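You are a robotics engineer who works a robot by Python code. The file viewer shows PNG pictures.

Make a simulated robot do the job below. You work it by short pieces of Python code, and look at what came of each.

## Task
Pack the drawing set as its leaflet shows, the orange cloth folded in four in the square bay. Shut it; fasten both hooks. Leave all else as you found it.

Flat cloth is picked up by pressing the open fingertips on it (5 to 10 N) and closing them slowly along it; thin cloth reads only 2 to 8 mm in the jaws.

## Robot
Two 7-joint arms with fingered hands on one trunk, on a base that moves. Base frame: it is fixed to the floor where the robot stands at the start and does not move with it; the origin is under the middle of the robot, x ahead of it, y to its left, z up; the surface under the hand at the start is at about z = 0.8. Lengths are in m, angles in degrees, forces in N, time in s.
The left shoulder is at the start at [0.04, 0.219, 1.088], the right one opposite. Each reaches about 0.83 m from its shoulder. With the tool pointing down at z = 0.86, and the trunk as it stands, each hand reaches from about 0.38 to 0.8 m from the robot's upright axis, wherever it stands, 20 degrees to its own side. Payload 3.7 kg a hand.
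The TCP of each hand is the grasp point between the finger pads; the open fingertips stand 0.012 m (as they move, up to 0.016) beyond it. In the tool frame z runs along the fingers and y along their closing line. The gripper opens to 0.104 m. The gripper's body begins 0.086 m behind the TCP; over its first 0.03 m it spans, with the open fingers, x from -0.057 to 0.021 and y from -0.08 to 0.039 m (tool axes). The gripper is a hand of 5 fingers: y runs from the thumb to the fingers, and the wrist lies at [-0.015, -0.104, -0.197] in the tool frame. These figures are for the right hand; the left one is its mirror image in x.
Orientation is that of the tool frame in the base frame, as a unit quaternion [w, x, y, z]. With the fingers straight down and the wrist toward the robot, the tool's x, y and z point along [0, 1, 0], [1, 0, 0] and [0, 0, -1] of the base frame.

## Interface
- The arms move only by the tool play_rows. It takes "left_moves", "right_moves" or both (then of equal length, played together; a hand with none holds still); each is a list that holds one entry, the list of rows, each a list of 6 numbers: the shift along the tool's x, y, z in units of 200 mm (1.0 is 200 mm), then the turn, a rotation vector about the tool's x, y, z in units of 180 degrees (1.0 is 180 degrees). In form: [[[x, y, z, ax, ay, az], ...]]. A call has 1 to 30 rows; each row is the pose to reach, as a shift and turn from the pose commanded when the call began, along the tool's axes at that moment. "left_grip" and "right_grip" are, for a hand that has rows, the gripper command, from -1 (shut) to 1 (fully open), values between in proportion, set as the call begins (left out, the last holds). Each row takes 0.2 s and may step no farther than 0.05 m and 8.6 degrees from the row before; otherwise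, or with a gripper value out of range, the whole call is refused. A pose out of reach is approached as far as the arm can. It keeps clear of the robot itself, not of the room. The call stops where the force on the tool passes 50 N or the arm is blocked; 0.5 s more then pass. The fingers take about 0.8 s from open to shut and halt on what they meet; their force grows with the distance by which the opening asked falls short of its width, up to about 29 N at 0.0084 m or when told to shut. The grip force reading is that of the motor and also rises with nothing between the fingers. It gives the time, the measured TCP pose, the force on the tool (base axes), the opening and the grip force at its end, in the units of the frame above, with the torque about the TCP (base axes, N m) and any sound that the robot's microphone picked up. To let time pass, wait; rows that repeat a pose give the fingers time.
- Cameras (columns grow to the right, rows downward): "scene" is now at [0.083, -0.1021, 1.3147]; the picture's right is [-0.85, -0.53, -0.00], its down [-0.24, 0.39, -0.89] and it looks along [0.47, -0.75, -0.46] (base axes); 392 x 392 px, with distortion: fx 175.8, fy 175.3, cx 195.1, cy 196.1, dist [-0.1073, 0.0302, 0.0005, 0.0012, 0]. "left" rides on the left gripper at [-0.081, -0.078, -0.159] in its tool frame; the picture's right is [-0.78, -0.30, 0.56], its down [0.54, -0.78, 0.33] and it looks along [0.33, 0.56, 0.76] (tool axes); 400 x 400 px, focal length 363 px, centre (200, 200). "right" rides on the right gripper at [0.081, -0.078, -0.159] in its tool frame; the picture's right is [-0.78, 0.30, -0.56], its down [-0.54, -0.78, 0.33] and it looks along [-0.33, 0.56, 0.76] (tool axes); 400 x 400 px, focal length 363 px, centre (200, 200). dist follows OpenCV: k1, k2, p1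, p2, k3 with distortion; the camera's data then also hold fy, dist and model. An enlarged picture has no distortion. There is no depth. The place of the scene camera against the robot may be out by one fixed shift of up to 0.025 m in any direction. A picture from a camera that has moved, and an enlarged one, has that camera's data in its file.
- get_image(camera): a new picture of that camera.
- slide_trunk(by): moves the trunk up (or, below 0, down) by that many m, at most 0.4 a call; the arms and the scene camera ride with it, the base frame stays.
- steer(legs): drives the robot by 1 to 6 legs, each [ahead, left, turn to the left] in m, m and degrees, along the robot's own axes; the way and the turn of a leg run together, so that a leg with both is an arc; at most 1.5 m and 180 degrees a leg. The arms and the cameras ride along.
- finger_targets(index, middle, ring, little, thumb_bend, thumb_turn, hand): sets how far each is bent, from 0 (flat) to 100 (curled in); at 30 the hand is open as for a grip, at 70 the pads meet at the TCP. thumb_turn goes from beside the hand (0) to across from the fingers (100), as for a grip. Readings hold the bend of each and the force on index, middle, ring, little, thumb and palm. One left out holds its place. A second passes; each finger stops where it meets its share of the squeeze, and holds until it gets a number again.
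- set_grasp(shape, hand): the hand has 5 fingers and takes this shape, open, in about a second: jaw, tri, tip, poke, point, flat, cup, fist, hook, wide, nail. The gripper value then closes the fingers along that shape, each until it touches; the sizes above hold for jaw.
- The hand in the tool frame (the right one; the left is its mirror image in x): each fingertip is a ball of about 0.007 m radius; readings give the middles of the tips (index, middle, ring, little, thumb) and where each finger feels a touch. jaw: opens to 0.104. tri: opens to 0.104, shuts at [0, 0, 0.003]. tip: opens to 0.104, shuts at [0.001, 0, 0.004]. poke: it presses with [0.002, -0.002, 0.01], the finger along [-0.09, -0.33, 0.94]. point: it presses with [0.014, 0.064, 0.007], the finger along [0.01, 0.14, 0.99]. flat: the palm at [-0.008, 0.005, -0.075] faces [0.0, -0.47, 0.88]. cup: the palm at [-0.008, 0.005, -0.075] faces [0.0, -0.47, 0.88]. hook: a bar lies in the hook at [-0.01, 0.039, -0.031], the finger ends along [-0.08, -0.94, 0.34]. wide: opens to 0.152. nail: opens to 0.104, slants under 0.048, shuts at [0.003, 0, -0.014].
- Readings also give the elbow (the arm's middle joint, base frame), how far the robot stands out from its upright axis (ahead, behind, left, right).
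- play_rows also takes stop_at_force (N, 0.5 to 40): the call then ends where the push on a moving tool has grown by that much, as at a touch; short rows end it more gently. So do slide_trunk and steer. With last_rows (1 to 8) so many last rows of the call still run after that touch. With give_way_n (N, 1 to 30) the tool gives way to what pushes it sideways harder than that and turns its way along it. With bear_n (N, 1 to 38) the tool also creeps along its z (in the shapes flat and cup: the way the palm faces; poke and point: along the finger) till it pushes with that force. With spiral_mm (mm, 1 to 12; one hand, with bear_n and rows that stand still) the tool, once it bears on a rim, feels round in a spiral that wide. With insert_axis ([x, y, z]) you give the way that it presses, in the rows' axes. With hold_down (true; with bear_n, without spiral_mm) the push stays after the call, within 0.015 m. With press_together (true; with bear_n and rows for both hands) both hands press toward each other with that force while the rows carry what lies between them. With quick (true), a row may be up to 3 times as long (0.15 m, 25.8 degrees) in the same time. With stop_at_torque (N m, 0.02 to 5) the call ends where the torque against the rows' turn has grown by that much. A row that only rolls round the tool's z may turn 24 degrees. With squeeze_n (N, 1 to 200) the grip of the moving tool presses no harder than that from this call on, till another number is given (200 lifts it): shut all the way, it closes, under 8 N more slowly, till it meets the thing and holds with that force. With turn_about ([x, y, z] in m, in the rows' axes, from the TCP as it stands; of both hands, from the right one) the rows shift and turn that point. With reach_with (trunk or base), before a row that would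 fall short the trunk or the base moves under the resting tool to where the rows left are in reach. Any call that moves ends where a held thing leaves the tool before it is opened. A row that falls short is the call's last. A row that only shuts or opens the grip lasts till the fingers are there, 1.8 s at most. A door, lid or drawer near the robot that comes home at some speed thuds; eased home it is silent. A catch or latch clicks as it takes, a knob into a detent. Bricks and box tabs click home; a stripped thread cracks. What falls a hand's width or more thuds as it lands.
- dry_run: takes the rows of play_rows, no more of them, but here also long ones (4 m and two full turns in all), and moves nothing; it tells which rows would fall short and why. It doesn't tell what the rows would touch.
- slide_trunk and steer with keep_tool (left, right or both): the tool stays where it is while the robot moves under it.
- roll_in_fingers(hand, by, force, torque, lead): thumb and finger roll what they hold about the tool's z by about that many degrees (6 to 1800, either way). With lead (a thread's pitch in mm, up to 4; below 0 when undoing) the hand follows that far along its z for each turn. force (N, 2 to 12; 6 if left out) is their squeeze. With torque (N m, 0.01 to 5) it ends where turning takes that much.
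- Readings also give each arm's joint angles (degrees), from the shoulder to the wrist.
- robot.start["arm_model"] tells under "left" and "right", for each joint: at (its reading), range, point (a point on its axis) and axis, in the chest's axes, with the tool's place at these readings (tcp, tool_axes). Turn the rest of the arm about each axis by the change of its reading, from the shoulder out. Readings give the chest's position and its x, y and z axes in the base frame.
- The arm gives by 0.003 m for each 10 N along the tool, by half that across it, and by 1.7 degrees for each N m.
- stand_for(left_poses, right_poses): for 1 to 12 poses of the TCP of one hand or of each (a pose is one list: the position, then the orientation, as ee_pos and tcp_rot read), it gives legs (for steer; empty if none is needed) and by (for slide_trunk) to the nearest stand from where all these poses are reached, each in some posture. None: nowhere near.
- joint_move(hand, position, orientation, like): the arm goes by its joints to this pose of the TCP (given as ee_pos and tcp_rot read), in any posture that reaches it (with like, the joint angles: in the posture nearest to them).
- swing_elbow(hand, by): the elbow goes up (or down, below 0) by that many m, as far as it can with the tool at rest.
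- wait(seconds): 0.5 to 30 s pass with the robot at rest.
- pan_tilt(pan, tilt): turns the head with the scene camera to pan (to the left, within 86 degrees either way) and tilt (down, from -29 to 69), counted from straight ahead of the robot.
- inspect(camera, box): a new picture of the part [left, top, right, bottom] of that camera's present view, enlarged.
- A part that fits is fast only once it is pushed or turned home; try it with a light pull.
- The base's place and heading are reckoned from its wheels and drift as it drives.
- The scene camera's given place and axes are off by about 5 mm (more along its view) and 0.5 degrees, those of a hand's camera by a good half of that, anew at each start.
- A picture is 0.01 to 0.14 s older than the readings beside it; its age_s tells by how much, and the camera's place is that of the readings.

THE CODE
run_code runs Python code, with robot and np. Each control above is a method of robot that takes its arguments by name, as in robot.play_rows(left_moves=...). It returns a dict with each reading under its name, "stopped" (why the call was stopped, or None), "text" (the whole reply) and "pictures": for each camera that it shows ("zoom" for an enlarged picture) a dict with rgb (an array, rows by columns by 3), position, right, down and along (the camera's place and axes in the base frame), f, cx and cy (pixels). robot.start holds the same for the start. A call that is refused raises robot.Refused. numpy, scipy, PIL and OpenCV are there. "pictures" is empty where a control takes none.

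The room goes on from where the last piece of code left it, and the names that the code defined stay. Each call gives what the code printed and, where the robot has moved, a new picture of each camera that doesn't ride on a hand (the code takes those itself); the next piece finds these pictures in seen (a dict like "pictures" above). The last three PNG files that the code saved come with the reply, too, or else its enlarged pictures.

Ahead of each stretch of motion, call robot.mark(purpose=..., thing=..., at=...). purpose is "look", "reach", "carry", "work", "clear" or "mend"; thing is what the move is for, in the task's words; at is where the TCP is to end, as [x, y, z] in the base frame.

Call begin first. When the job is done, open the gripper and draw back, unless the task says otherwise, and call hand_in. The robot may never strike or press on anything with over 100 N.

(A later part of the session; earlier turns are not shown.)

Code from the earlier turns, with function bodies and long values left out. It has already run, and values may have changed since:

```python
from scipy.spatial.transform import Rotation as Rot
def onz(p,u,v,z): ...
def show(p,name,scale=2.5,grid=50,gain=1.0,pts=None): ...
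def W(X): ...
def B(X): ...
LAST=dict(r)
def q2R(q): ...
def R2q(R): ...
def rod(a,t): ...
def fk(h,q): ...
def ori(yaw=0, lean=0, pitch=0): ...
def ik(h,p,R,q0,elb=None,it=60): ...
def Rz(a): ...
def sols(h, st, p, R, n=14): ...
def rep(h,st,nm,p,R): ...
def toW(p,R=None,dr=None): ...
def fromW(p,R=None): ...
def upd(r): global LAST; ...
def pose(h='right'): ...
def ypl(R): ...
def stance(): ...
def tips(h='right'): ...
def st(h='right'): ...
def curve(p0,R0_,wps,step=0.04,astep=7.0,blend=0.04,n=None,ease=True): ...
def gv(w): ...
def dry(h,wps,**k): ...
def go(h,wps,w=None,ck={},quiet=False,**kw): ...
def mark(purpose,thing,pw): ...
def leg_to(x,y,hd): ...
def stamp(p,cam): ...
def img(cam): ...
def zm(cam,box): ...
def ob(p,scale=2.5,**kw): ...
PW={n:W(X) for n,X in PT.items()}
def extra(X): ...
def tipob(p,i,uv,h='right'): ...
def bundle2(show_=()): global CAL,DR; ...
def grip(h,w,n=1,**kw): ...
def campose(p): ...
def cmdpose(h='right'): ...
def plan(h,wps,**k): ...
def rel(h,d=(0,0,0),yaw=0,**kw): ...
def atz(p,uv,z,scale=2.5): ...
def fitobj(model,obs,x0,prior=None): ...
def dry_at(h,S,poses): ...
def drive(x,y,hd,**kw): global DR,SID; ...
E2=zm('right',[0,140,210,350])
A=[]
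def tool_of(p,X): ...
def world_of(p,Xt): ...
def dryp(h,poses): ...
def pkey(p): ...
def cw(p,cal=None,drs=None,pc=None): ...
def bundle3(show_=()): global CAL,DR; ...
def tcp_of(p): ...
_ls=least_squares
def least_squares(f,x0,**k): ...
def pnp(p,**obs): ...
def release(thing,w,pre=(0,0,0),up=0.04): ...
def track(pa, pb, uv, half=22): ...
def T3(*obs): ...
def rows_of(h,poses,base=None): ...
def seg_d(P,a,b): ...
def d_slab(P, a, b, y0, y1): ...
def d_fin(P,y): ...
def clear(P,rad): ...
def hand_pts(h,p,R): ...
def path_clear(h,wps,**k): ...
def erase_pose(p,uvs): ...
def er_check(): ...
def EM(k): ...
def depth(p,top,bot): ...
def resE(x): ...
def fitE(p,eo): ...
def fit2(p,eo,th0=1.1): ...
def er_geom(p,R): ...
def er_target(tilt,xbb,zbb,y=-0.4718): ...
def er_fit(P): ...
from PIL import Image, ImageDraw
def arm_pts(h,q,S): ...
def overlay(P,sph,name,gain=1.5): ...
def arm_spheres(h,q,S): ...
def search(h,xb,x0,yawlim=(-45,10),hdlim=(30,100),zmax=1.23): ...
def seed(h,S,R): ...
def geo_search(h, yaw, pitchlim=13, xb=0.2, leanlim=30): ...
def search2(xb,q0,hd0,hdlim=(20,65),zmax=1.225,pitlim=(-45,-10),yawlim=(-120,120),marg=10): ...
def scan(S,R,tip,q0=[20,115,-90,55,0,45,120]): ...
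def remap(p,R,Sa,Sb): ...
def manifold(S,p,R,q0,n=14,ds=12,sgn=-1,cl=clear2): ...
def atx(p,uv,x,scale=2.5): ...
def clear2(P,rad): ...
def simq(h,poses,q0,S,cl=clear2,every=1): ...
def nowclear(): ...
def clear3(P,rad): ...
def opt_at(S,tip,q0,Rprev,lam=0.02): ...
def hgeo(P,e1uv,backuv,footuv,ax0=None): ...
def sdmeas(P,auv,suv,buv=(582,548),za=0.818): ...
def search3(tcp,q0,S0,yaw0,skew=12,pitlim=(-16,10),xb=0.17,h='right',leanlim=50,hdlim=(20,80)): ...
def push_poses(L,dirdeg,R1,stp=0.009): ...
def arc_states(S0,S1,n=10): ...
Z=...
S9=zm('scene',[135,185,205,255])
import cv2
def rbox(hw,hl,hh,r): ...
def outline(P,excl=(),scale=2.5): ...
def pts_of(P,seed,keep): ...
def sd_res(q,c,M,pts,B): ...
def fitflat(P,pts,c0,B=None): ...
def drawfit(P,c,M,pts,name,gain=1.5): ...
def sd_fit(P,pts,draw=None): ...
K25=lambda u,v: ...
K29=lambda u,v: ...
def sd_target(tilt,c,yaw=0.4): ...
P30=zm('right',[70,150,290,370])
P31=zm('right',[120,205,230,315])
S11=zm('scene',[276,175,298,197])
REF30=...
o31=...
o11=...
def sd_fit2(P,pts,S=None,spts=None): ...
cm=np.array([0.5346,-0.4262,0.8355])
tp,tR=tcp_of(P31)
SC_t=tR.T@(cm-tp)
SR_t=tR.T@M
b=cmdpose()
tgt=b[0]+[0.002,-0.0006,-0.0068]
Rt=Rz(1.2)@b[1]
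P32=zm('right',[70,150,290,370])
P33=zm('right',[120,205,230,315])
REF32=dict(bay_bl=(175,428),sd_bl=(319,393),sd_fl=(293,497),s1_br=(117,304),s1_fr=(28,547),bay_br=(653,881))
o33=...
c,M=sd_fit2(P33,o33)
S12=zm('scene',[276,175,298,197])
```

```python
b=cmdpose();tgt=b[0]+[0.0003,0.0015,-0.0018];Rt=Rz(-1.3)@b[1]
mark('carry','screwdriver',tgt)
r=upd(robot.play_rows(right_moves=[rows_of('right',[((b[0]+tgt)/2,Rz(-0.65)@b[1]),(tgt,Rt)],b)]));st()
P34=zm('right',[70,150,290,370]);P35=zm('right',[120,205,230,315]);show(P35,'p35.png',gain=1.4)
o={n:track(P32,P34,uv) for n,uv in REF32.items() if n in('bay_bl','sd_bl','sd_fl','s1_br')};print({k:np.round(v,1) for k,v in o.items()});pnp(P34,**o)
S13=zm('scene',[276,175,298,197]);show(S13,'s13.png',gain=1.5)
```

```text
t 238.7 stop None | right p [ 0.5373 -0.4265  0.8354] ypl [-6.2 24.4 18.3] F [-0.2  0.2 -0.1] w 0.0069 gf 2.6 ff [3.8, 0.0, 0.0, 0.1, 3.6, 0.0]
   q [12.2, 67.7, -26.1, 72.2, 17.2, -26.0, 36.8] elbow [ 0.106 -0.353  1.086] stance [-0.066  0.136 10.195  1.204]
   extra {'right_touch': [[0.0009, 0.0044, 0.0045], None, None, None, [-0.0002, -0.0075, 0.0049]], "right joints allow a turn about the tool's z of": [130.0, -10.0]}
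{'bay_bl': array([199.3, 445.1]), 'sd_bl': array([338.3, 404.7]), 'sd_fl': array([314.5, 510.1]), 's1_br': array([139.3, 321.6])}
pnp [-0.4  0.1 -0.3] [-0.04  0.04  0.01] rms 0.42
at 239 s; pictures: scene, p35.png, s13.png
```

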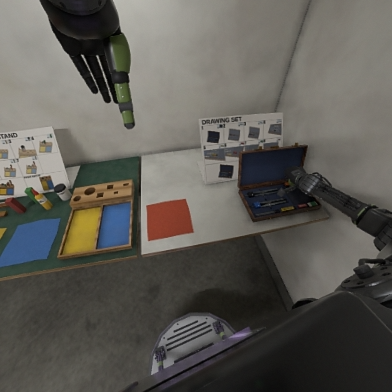

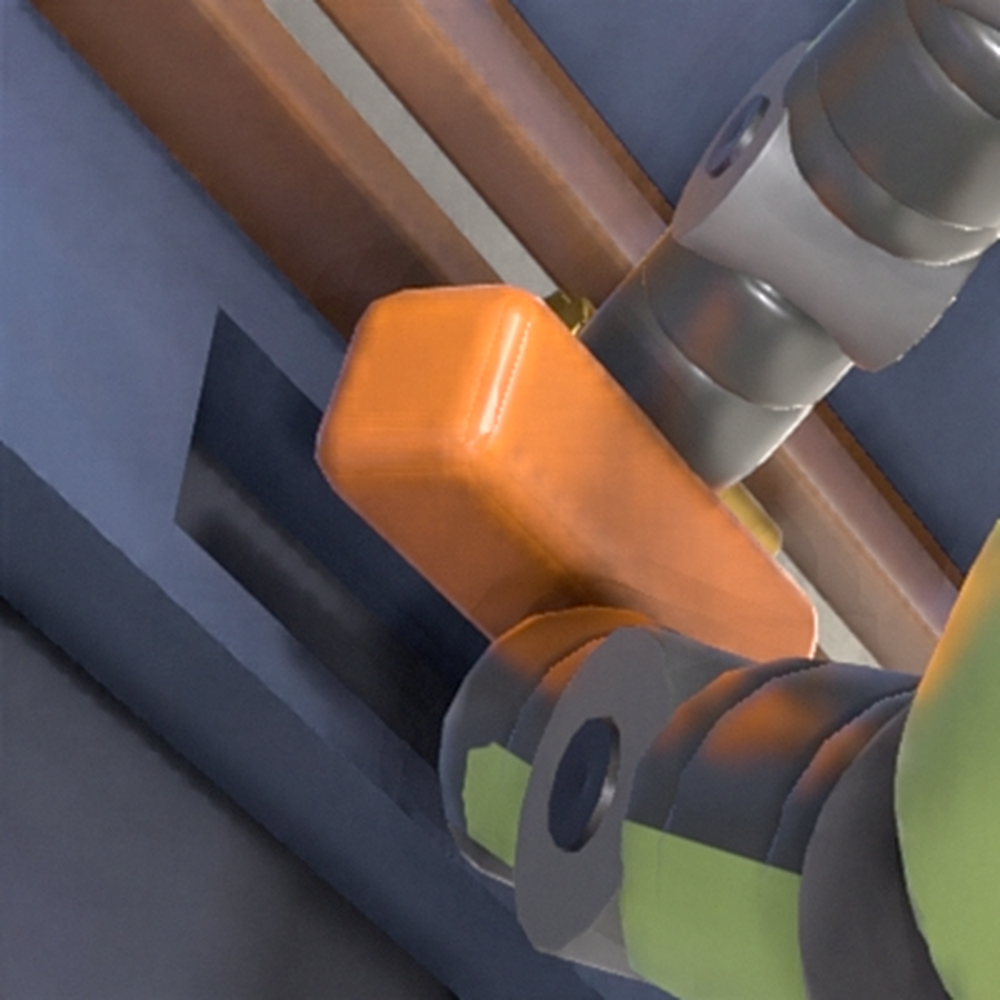

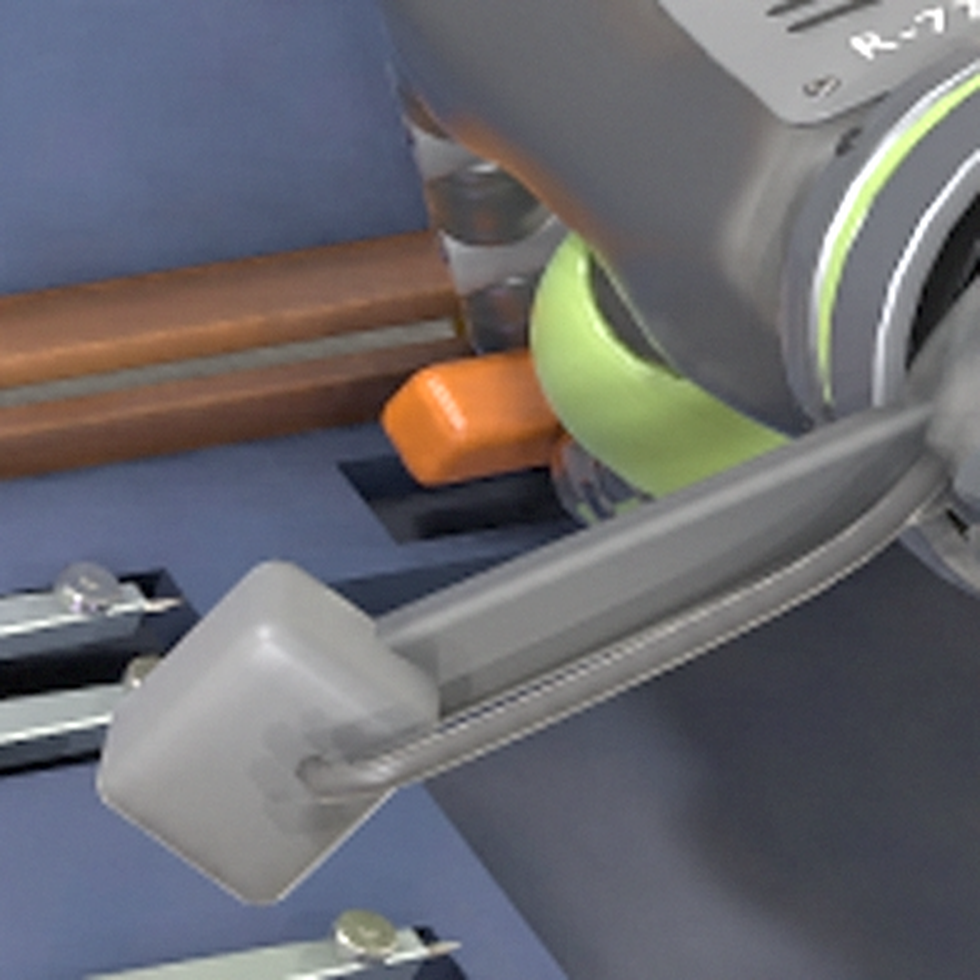

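```python
c,M=sd_fit2(P35,o33)
pnp(S13,sd_bl=(336,464),sd_fl=(399,544),s1_br=(165,568))
o13=np.array([(382,420),(400,392),(424,367),(470,359),(520,352),(394,448),(410,474),(428,486),(485,477),(540,468)],float)
c2,M2=sd_fit2(P35,o33,S13,o13);print(world_of(P35,np.array(LAST['right_fingertips'][0])))
```

```text
shift [-0.8 -0.2 -0.1] [-1.2 -1.5  1.9] [ 0.1  -0.06] rms 0.89 centre [ 0.5369 -0.4265  0.828 ] euler [ -0.  -12.3   1.4]
  left end [ 0.5364 -0.4073  0.828 ] blade tip [ 0.5381 -0.4734  0.828 ] tcp [ 0.5376 -0.4271  0.8349]
pnp [-0.2 -0.  -0.1] [ 0.01  0.09 -0.06] rms 0.34
shift [-1.2  0.4  0.4] [-0.9 -1.2  2.1] [ 0.08 -0.01] rms 0.77 centre [ 0.5364 -0.4258  0.8285] euler [  0.2 -12.1   1.6]
  left end [ 0.5358 -0.4066  0.8285] blade tip [ 0.5377 -0.4728  0.8283] tcp [ 0.5376 -0.4271  0.8349]
[ 0.5486 -0.4273  0.8342]
at 239 s; pictures: none, as the robot has not moved
```

```python
b=cmdpose();mark('clear','screwdriver',b[0]+[-0.02,0.008,0.04])
ps=[(b[0]+d,b[1]) for d in ([0,0,0],[0,0,0],[0,0,0.002],[-0.003,0.001,0.011],[-0.010,0.004,0.025],[-0.017,0.007,0.036],[-0.02,0.008,0.04])]
r=upd(robot.play_rows(right_moves=[rows_of('right',ps,b)],right_grip=gv(0.015)));st()
P36=zm('right',[50,130,250,330]);show(P36,'p36.png',gain=1.5)
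```

```text
t 241.0 stop None | right p [ 0.5168 -0.4164  0.8745] ypl [-6.2 24.2 18.3] F [-0.4  1.1  0.1] w 0.0127 gf 0.0 ff [0.1, 0.0, 0.1, 0.0, 0.0, 0.0]
   q [2.3, 76.6, -20.8, 84.1, 17.1, -30.5, 45.5] elbow [ 0.087 -0.372  1.125] stance [-0.066  0.136 10.195  1.204]
   extra {"right joints allow a turn about the tool's z of": [160.0, -10.0]}
at 241 s; pictures: scene, p36.png
```

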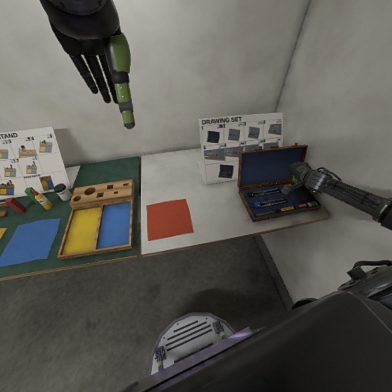

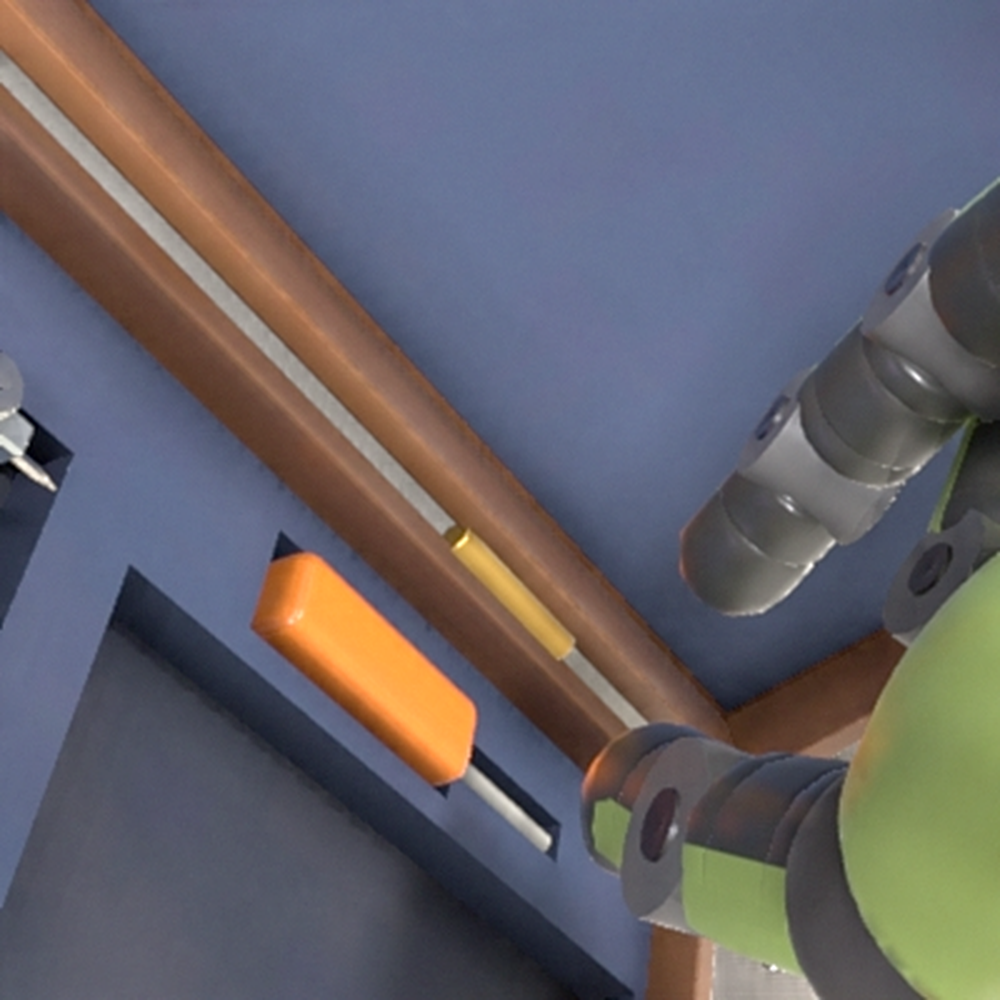

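```python
pnp(P36,bay_bl=(131,565),sd_bl=(280,531),s1_br=(74,455),sd_fr=(445,797),sd_tb=(561,825),sd_tf=(554,862))
print('handle top',atz(P36,(303,588),0.8172),atz(P36,(470,745),0.8168),'blade tip',atz(P36,(546,843),0.8128))
def plan2(wl,wr,**k):
    bl,br=cmdpose('left'),cmdpose('right');k=dict(k);n=k.pop('n',None) or max(len(curve(*bl,wl,**k)),len(curve(*br,wr,**k)))
    pl,pr=curve(*bl,wl,n=n,**k),curve(*br,wr,n=n,**k)
    return rows_of('left',pl,bl),rows_of('right',pr,br),pl,pr
def gap2(pl,pr):
    m=9
    for (a,Ra),(b,Rb) in zip(pl,pr):
        A,ra=hand_pts('left',a,Ra);B,rb=hand_pts('right',b,Rb);m=min(m,(np.linalg.norm(A[:,None]-B[None],axis=2)-ra[:,None]-rb[None]).min())
    return round(m,3)
def go2(wl,wr,w=None,ck={},test=False,**kw):
    L,R_,pl,pr=plan2(wl,wr,**ck)
    d=robot.dry_run(left_moves=[L],right_moves=[R_]);ok='fall short' not in d['text'];print(len(L),'rows, hands gap',gap2(pl,pr),'|',d['text'].split('fingertips')[0][:400])
    if test or not ok: return None
    a={} if w is None else dict(left_grip=gv(w),right_grip=gv(w))
    r=upd(robot.play_rows(left_moves=[L],right_moves=[R_],**a,**kw));st('left');st('right');return r
CR=(PW['cl_br']+PW['cl_fr'])/2;CLf=(PW['cl_bl']+PW['cl_fl'])/2;uy=(CLf-CR)/np.linalg.norm(CLf-CR);cy=np.degrees(np.arctan2(-uy[0],uy[1]))
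gR=CR+uy*0.024;gL=CLf-uy*0.024;gR[2]=gL[2]=0.8145
RR_=ori(cy,-23,1.5);RL_=ori(cy,23,1.5);print(gR,gL,cy,pose('left')[0],ypl(pose('left')[1]))
b=cmdpose()
wr=[(np.array([0.485,-0.33,0.895]),ori(-4,15,12)),(gR+[0,-0.06,0.07],ori(cy,-20,2)),(gR+[0,0,0.025],RR_)]
wl=[(gL+[-0.02,0.06,0.13],ori(cy,20,2)),(gL+[0,0,0.025],RL_)]
go2(wl,wr,ck=dict(step=0.045,astep=7.5),test=True);path_clear('right',wr)
```

```text
pnp [-0.2 -0.   0.4] [-0.24 -0.03  0.17] rms 0.70
handle top [ 0.5368 -0.4095  0.8172] [ 0.5369 -0.4478  0.8168] blade tip [ 0.5368 -0.4742  0.8128]
[0.4763 0.0929 0.8145] [0.4737 0.223  0.8145] 1.1279782498913766 [0.3576 0.1818 1.297 ] [10.0782  0.0139 -0.1615]
14 rows, hands gap 0.052 | every row is in reach
left 
{'back': 0.413, 'right': 0.103, 'sheet': 0.117, 'fin': 0.123, 'lid': 0.028}
at 241 s; pictures: scene
```

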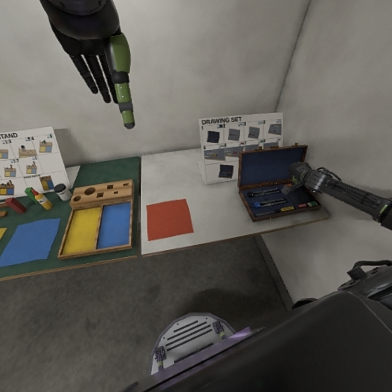

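```python
mark('reach','orange cloth',gR)
r=upd(robot.set_grasp(shape='tip',hand='left'))
go2(wl,wr,w=0.046,ck=dict(step=0.045,astep=7.5))
print(tips('left')[[0,4]],tips('right')[[0,4]])
C1=zm('scene',[115,150,225,260]);show(C1,'c1.png',gain=1.2)
C2=img('right');show(C2,'c2.png');C3=img('left');show(C3,'c3.png')
```

```text
14 rows, hands gap 0.052 | every row is in reach
left 
t 246.1 stop None | left p [0.4731 0.2234 0.8395] ypl [ 0.9 23.2  1.5] F [ 0.8 -0.4  0.4] w 0.0454 gf 0.1 ff [0.0, 0.0, 0.1, 0.0, 0.0, 0.0]
   q [64.9, 26.7, -89.5, 87.4, 38.9, -41.6, 77.4] elbow [0.175 0.531 1.081] stance [-0.066  0.136 10.195  1.204]
   extra {"left joints allow a turn about the tool's z of": [20.0, -120.0], "right joints allow a turn about the tool's z of": [80.0, -190.0]}
t 246.1 stop None | right p [0.4762 0.0931 0.8395] ypl [  1.  -23.    1.2] F [ 0.1 -0.5  0.3] w 0.0425 gf 0.0 ff [0.0, 0.0, 0.1, 0.0, 0.0, 0.0]
   q [25.2, 32.5, -36.5, 103.2, 24.7, -62.3, 58.2] elbow [ 0.17  -0.21   0.963] stance [-0.066  0.136 10.195  1.204]
   extra {"left joints allow a turn about the tool's z of": [20.0, -120.0], "right joints allow a turn about the tool's z of": [80.0, -190.0]}
[[0.5037 0.2224 0.836 ]
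 [0.4425 0.2206 0.8355]] [[0.5061 0.095  0.8356]
 [0.4456 0.0939 0.8365]]
at 246 s; pictures: scene, c1.png, c2.png, c3.png
```

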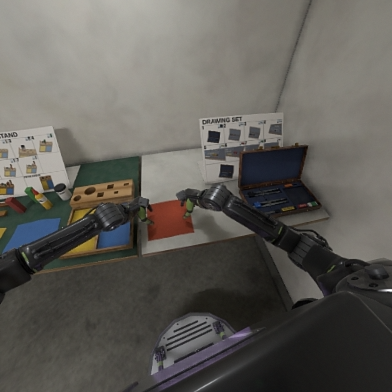

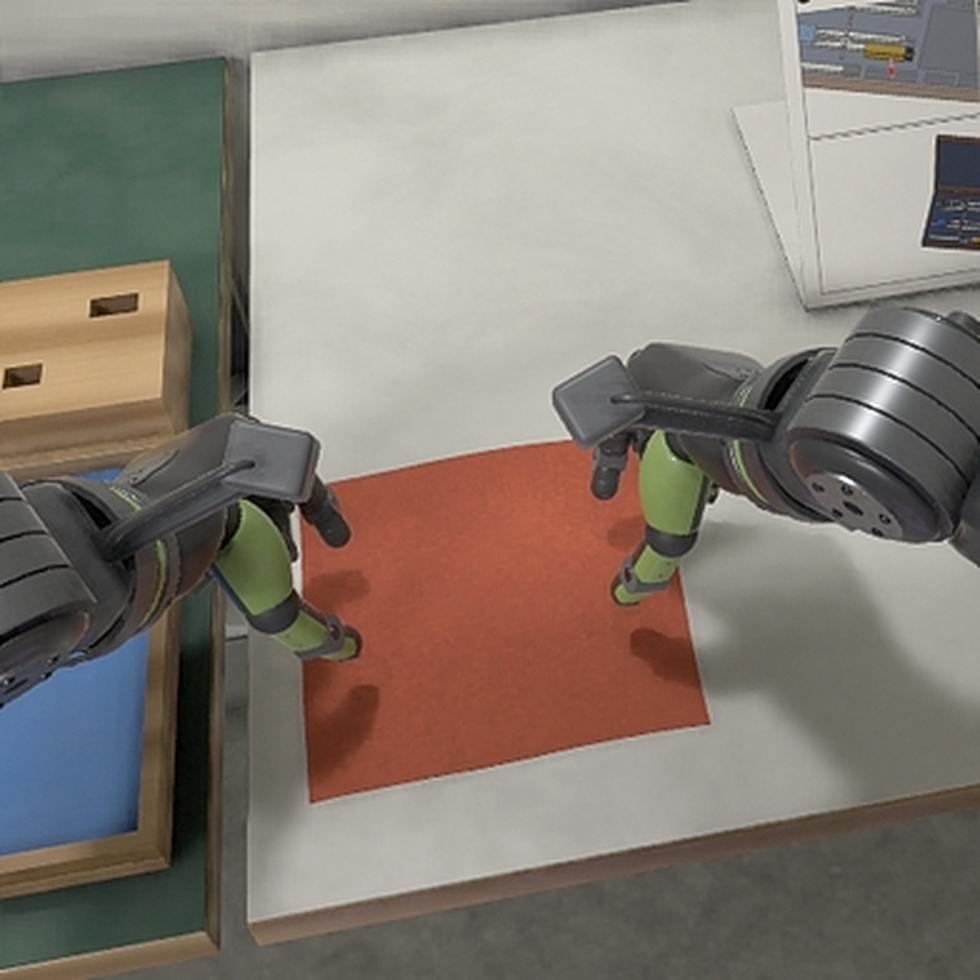

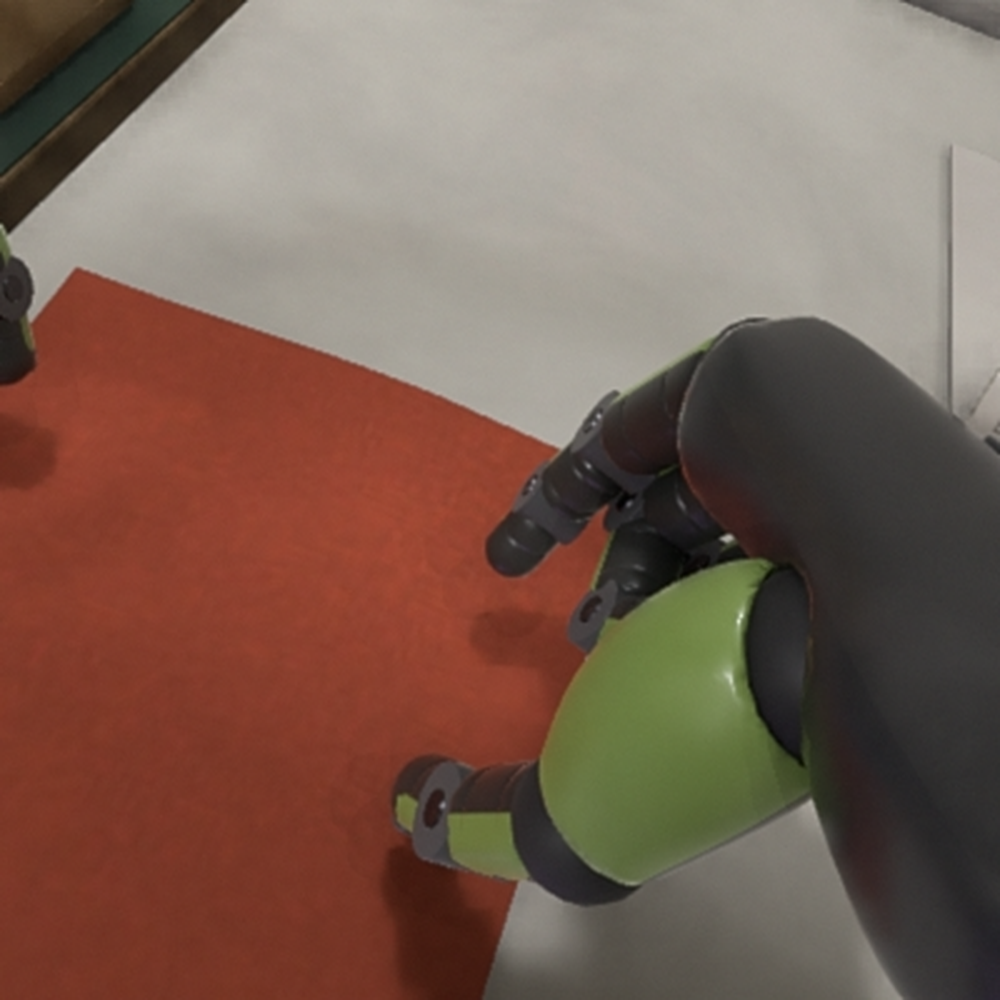

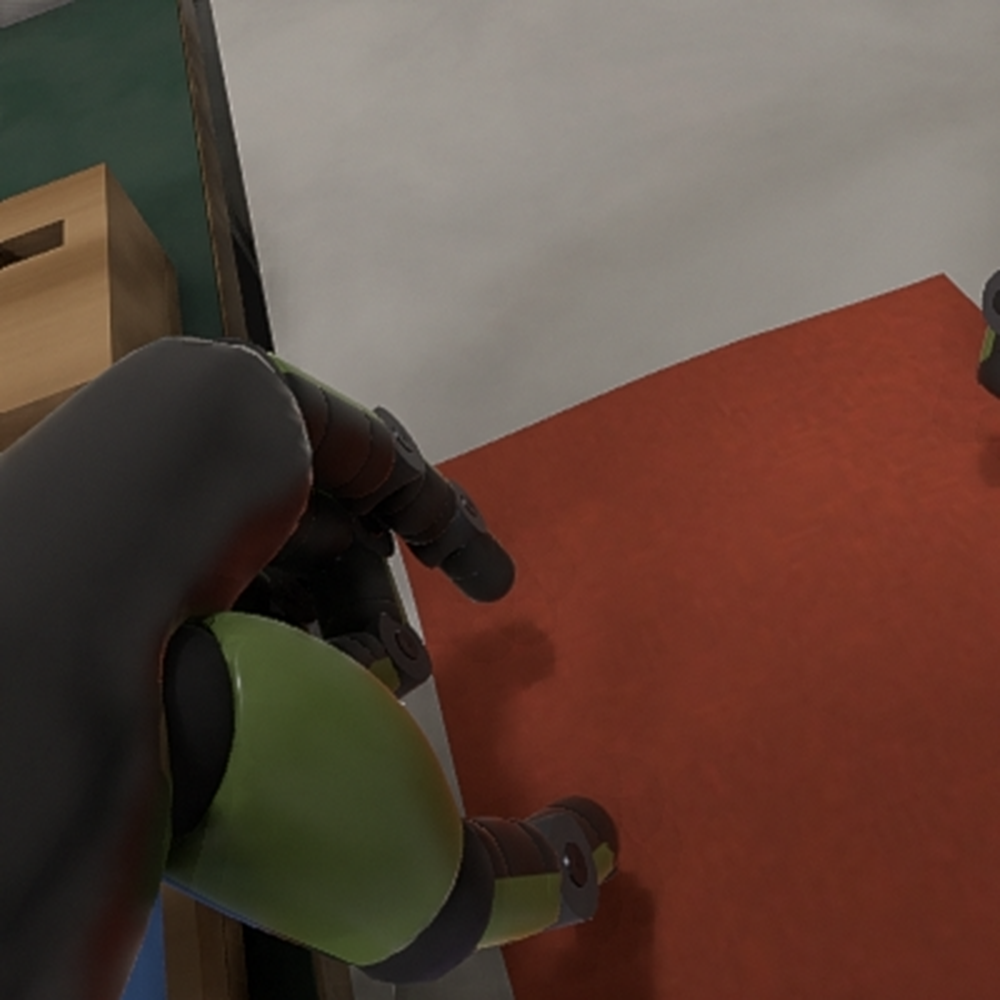

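```python
eR=atz(C2,(77,267),0.801)-PW['cl_bl'];eL=atz(C3,(944,273),0.801)-PW['cl_br'];print('offsets',eR,eL)
print('cloth right edge',atz(C2,(500,940),0.801),'left edge',atz(C3,(440,710),0.801))
mark('reach','orange cloth',gR)
go2([(gL+[0,0,0.003],RL_)],[(gR+[0,0,0.003],RR_)],ck=dict(step=0.012))
r=upd(robot.play_rows(left_moves=[[[0]*6]*4],right_moves=[[[0]*6]*4],bear_n=6));st('left');st('right')
print(tips('left')[[0,4]],tips('right')[[0,4]])
C4=zm('scene',[130,175,210,255]);show(C4,'c4.png',gain=1.2)
```

```text
offsets [ 0.0013 -0.0006  0.    ] [ 0.0026 -0.0013  0.    ]
cloth right edge [0.4313 0.0674 0.801 ] left edge [0.4904 0.2474 0.801 ]
4 rows, hands gap 0.052 | every row is in reach
left 
t 247.3 stop None | left p [0.4771 0.2215 0.8173] ypl [ 0.9 23.2  1.5] F [ 0.9 -0.1  0.2] w 0.0454 gf 0.1 ff [0.0, 0.1, 0.0, 0.1, 0.0, 0.0]
   q [62.6, 25.2, -89.6, 83.9, 37.3, -39.2, 76.9] elbow [0.173 0.521 1.065] stance [-0.066  0.136 10.195  1.204]
   extra {"left joints allow a turn about the tool's z of": [30.0, -110.0], "right joints allow a turn about the tool's z of": [90.0, -40.0]}
t 247.3 stop None | right p [0.4781 0.091  0.8184] ypl [  1.1 -23.    1.2] F [ 0.4 -0.2  0. ] w 0.0425 gf 0.0 ff [0.0, 0.0, 0.0, 0.1, 0.1, 0.0]
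   q [23.7, 32.0, -36.9, 100.5, 23.6, -58.9, 57.5] elbow [ 0.164 -0.206  0.957] stance [-0.066  0.136 10.195  1.204]
   extra {"left joints allow a turn about the tool's z of": [30.0, -110.0], "right joints allow a turn about the tool's z of": [90.0, -40.0]}
t 248.6 stop None | left p [0.4757 0.219  0.8135] ypl [ 1.1 23.3  1.2] F [-0.7  1.8  5.4] w 0.0454 gf 0.0 ff [0.0, 0.0, 0.1, 0.1, 5.2, 0.0]
   q [62.2, 24.5, -89.6, 82.8, 37.3, -38.7, 76.7] elbow [0.172 0.515 1.064] stance [-0.066  0.136 10.195  1.203]
   extra {'left_mean force': [0.26, 0.77, 2.83], 'left_touch': [None, None, None, None, [0.006, -0.034, 0.0115]], 'right_mean force': [-0.18, -0.81, 2.67], 'right_touch': [None, None, None, None, [-0.0061, -0.0336, 0.0106]], "left joints allow a turn about the tool's z of": [30.0, -110.0], "right joints allow a turn about the tool's z of": [90.0, -40.0]}
t 248.6 stop None | right p [0.4768 0.0947 0.8122] ypl [  1.1 -23.    1. ] F [ 0.3 -2.6  5.2] w 0.0431 gf 0.0 ff [0.1, 0.0, 0.0, 0.1, 5.2, 0.0]
   q [23.7, 31.3, -37.1, 99.4, 23.3, -58.4, 57.3] elbow [ 0.161 -0.204  0.955] stance [-0.066  0.136 10.195  1.203]
   extra {'left_mean force': [0.26, 0.77, 2.83], 'left_touch': [None, None, None, None, [0.006, -0.034, 0.0115]], 'right_mean force': [-0.18, -0.81, 2.67], 'right_touch': [None, None, None, None, [-0.0061, -0.0336, 0.0106]], "left joints allow a turn about the tool's z of": [30.0, -110.0], "right joints allow a turn about the tool's z of": [90.0, -40.0]}
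[[0.5062 0.2181 0.8099]
 [0.445  0.2161 0.8096]] [[0.5067 0.0967 0.8083]
 [0.4462 0.0955 0.8093]]
at 249 s; pictures: scene, c4.png
```

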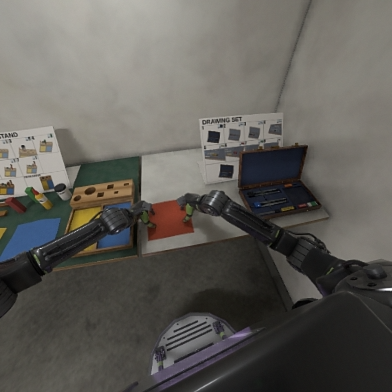

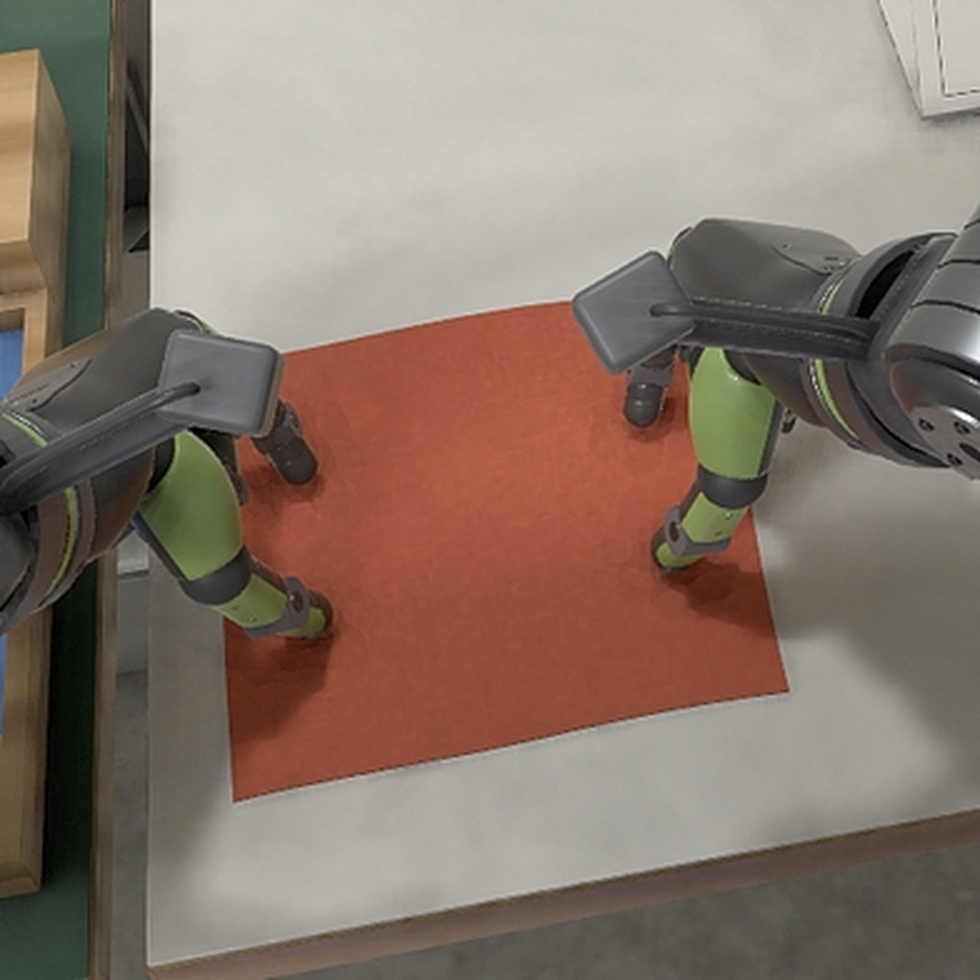

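```python
def tilt2(dl,dr,n=3,F=7):
    a={}
    for h,dp in (('left',dl),('right',dr)):
        b=cmdpose(h);ax=np.array([-np.sin(np.radians(cy)),np.cos(np.radians(cy)),0]);Rn=Rot.from_rotvec(ax*np.radians(-dp)).as_matrix()@b[1]
        a[h+'_moves']=[rows_of(h,[(b[0],Rn)]*n,b)]
    r=upd(robot.play_rows(**a,bear_n=F))
    for h in ('left','right'): print(h,pose(h)[0],ypl(pose(h)[1]).round(1),r[h+'_finger forces'],r.get(h+'_touch'))
mark('reach','orange cloth',gR)
tilt2(-2.5,-2)
```

```text
left [0.4765 0.2194 0.8124] [ 2.  22.9 -0.7] [4.5, 0.0, 0.0, 0.0, 1.6, 0.0] [[0.005, 0.0309, 0.0105], None, None, None, [0.0059, -0.0335, 0.0108]]
right [0.477  0.0954 0.8117] [  0.4 -22.9  -0.5] [4.7, 0.0, 0.1, 0.0, 1.0, 0.0] [[-0.0048, 0.0308, 0.0112], None, None, None, [-0.0052, -0.0344, 0.0116]]
at 250 s; pictures: scene
```

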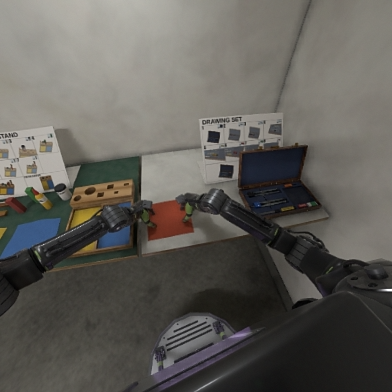

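```python
mark('work','orange cloth',gR)
tilt2(0.4,0.5,n=2,F=8)
r=upd(robot.play_rows(left_moves=[[[0]*6]*6],right_moves=[[[0]*6]*6],left_grip=-1,right_grip=-1,squeeze_n=7.5,bear_n=7));st('left');st('right')
print(tips('left')[[0,4]],tips('right')[[0,4]])
C5=zm('scene',[130,175,210,255]);show(C5,'c5.png',gain=1.2)
C6=img('right');show(C6,'c6.png',gain=1.3);C7=img('left');show(C7,'c7.png',gain=1.5)
```

```text
left [0.4763 0.2196 0.8125] [ 2.1 22.9 -0.1] [5.6, 0.0, 0.0, 0.0, 2.6, 0.0] [[0.0047, 0.0313, 0.0114], None, None, None, [0.0047, -0.0327, 0.0113]]
right [0.4771 0.0958 0.8107] [  0.7 -23.1  -0.3] [1.4, 0.1, 0.1, 0.0, 6.2, 0.1] [[-0.0063, 0.0317, 0.0105], None, None, None, [-0.0055, -0.0325, 0.0111]]
t 252.1 stop None | left p [0.4754 0.2173 0.8135] ypl [ 2.  23.1 -0.6] F [-3.6  1.6  7.6] w 0.0029 gf 0.1 ff [0.0, 0.0, 0.1, 0.1, 8.7, 0.0]
   q [63.0, 23.7, -89.9, 81.5, 40.5, -39.6, 75.2] elbow [0.175 0.512 1.066] stance [-0.066  0.136 10.195  1.203]
   extra {'left_mean force': [0.71, 1.02, 7.4], 'left_touch': [None, None, None, None, [0.0046, -0.0159, 0.0115]], 'right_mean force': [-0.37, -0.73, 7.27], 'right_touch': [None, None, None, None, [-0.0046, -0.0183, 0.0112]], "left joints allow a turn about the tool's z of": [20.0, -100.0], "right joints allow a turn about the tool's z of": [160.0, -40.0]}
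t 252.1 stop None | right p [0.4758 0.0954 0.812 ] ypl [  0.7 -23.2  -0.2] F [-2.6 -1.9  5.6] w 0.0153 gf 0.0 ff [0.1, 0.1, 0.0, 0.0, 6.6, 0.0]
   q [24.4, 31.0, -37.2, 98.6, 24.7, -58.9, 56.9] elbow [ 0.165 -0.202  0.956] stance [-0.066  0.136 10.195  1.203]
   extra {'left_mean force': [0.71, 1.02, 7.4], 'left_touch': [None, None, None, None, [0.0046, -0.0159, 0.0115]], 'right_mean force': [-0.37, -0.73, 7.27], 'right_touch': [None, None, None, None, [-0.0046, -0.0183, 0.0112]], "left joints allow a turn about the tool's z of": [20.0, -100.0], "right joints allow a turn about the tool's z of": [160.0, -40.0]}
[[0.4832 0.2152 0.8086]
 [0.4621 0.2155 0.8103]] [[0.4855 0.0973 0.8086]
 [0.4572 0.0959 0.8096]]
at 255 s; pictures: scene, c5.png, c6.png, c7.png
```

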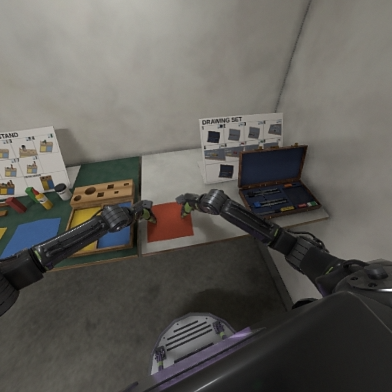

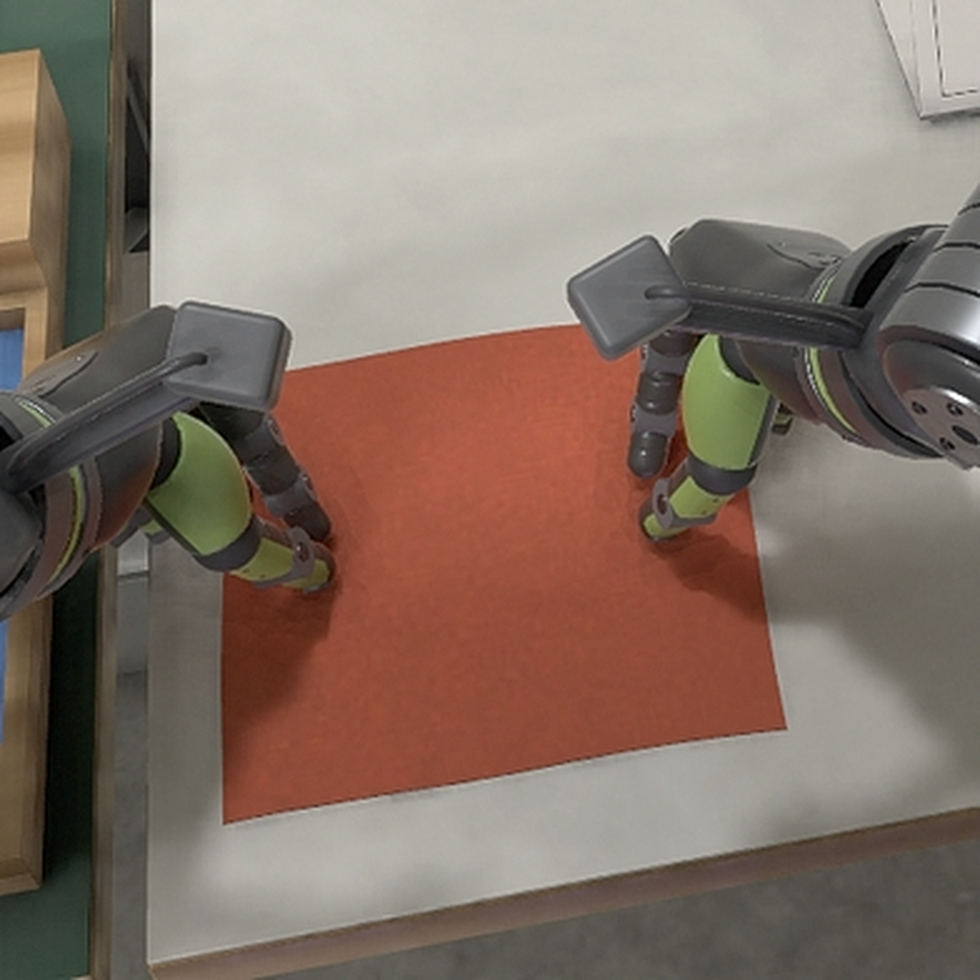

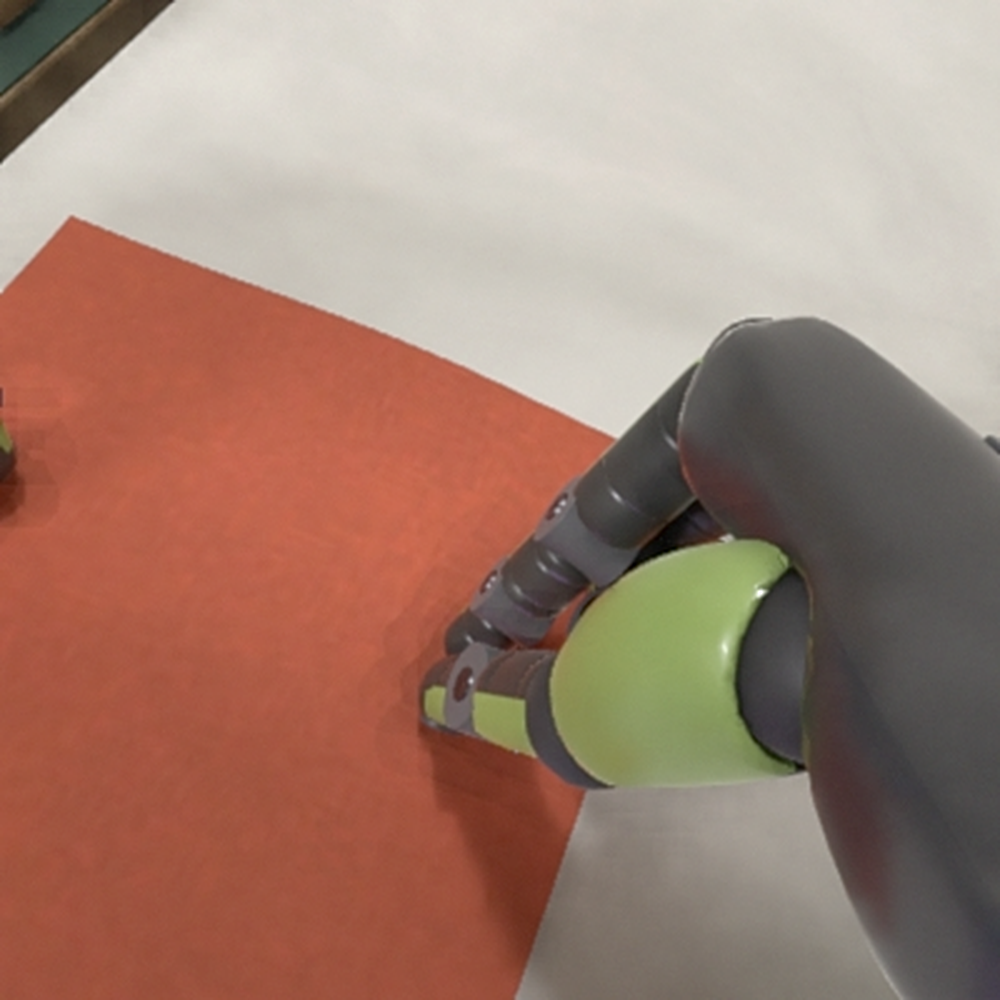

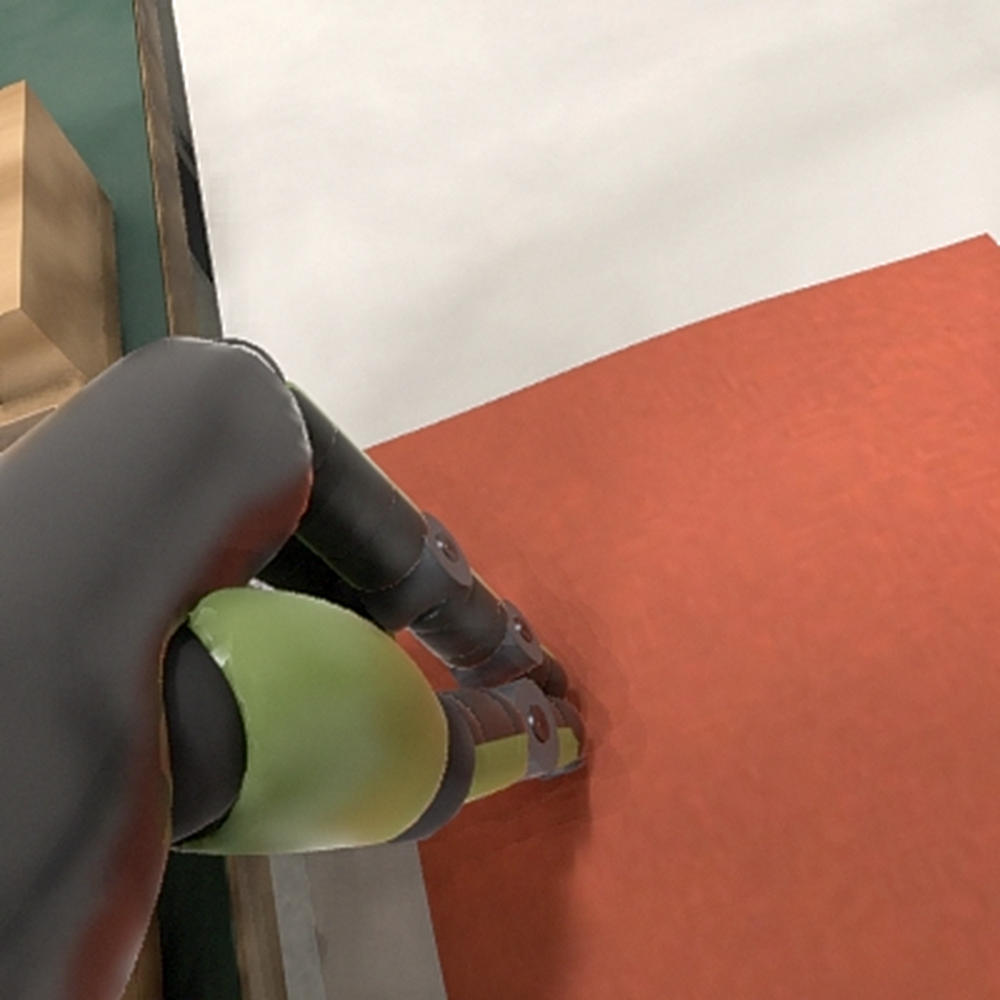

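```python
import matplotlib;matplotlib.use('Agg');import matplotlib.pyplot as plt
def cloth_edge(P,z=0.801,scale=2.5):
    im=cv2.resize(P['rgb'].astype(np.float32),None,fx=scale,fy=scale,interpolation=cv2.INTER_CUBIC)
    sc=cv2.GaussianBlur(im[...,0]-im[...,1],(0,0),1.5);hi=np.median(sc[sc>25]);m=(sc>hi*0.5).astype('uint8')
    c=max(cv2.findContours(m,cv2.RETR_EXTERNAL,cv2.CHAIN_APPROX_NONE)[0],key=cv2.contourArea)[:,0,:]+0.5
    q=cw(P);return np.array([onz(q,u/scale,v/scale,z) for u,v in c[::2]])
E=cloth_edge(S9);E2=cloth_edge(C5);E3=cloth_edge(C6);E4=cloth_edge(C7)
fig,A=plt.subplots(4,1,figsize=(10,10))
for EE,c in ((E,'k'),(E2,'r'),(E3,'g'),(E4,'b')):
    A[0].plot(EE[:,1],EE[:,0],c+'.',ms=2);A[1].plot(EE[:,1],EE[:,0],c+'.',ms=2);A[2].plot(EE[:,0],EE[:,1],c+'.',ms=2);A[3].plot(EE[:,0],EE[:,1],c+'.',ms=2)
A[0].axis([0.26,0.06,0.55,0.575]);A[1].axis([0.26,0.06,0.37,0.395]);A[2].axis([0.37,0.58,0.06,0.075]);A[3].axis([0.37,0.58,0.24,0.255])
for a in A: a.grid()
plt.tight_layout();plt.savefig('e.png',dpi=90)
Z=zm('right',[0,60,200,260]);show(Z,'z.png',gain=1.3)
print(Z.keys())
```

```text
Traceback (most recent call last):
  File "code204", line 1, in <module>
    import matplotlib;matplotlib.use('Agg');import matplotlib.pyplot as plt
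    ^^^^^^^^^^^^^^^^^
ModuleNotFoundError: No module named 'matplotlib'
at 255 s; pictures: none, as the robot has not moved
```

```python
def cloth_edge(P,z=0.801,scale=2.5):
    im=cv2.resize(P['rgb'].astype(np.float32),None,fx=scale,fy=scale,interpolation=cv2.INTER_CUBIC)
    sc=cv2.GaussianBlur(im[...,0]-im[...,1],(0,0),1.5);hi=np.median(sc[sc>25]);m=(sc>hi*0.5).astype('uint8')
    c=max(cv2.findContours(m,cv2.RETR_EXTERNAL,cv2.CHAIN_APPROX_NONE)[0],key=cv2.contourArea)[:,0,:]+0.5
    q=cw(P);return np.array([onz(q,u/scale,v/scale,z) for u,v in c[::2]])
E=cloth_edge(S9);E2=cloth_edge(C5);E3=cloth_edge(C6);E4=cloth_edge(C7)
im=Image.new('RGB',(1000,1000),'white');d=ImageDraw.Draw(im)
for k,(i,j,a0,a1,b0,b1) in enumerate([(1,0,0.26,0.06,0.55,0.575),(1,0,0.26,0.06,0.37,0.395),(0,1,0.37,0.57,0.06,0.075),(0,1,0.37,0.57,0.24,0.255)]):
    d.line([0,250*k,1000,250*k],fill='gray')
    for t in range(0,1000,100): d.line([t,250*k,t,250*k+250],fill=(220,220,220))
    for EE,c in ((E,'black'),(E2,'red'),(E3,'green'),(E4,'blue')):
        for P in EE:
            u=(P[i]-a0)/(a1-a0)*1000;v=(b1-P[j])/(b1-b0)*250
            if 0<v<250: d.point([(u,v+250*k),(u+1,v+250*k)],fill=c)
im.save('e.png')
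Z=zm('right',[0,60,200,260]);show(Z,'z.png',gain=1.3)
```

```text
at 257 s; pictures: e.png, z.png
```

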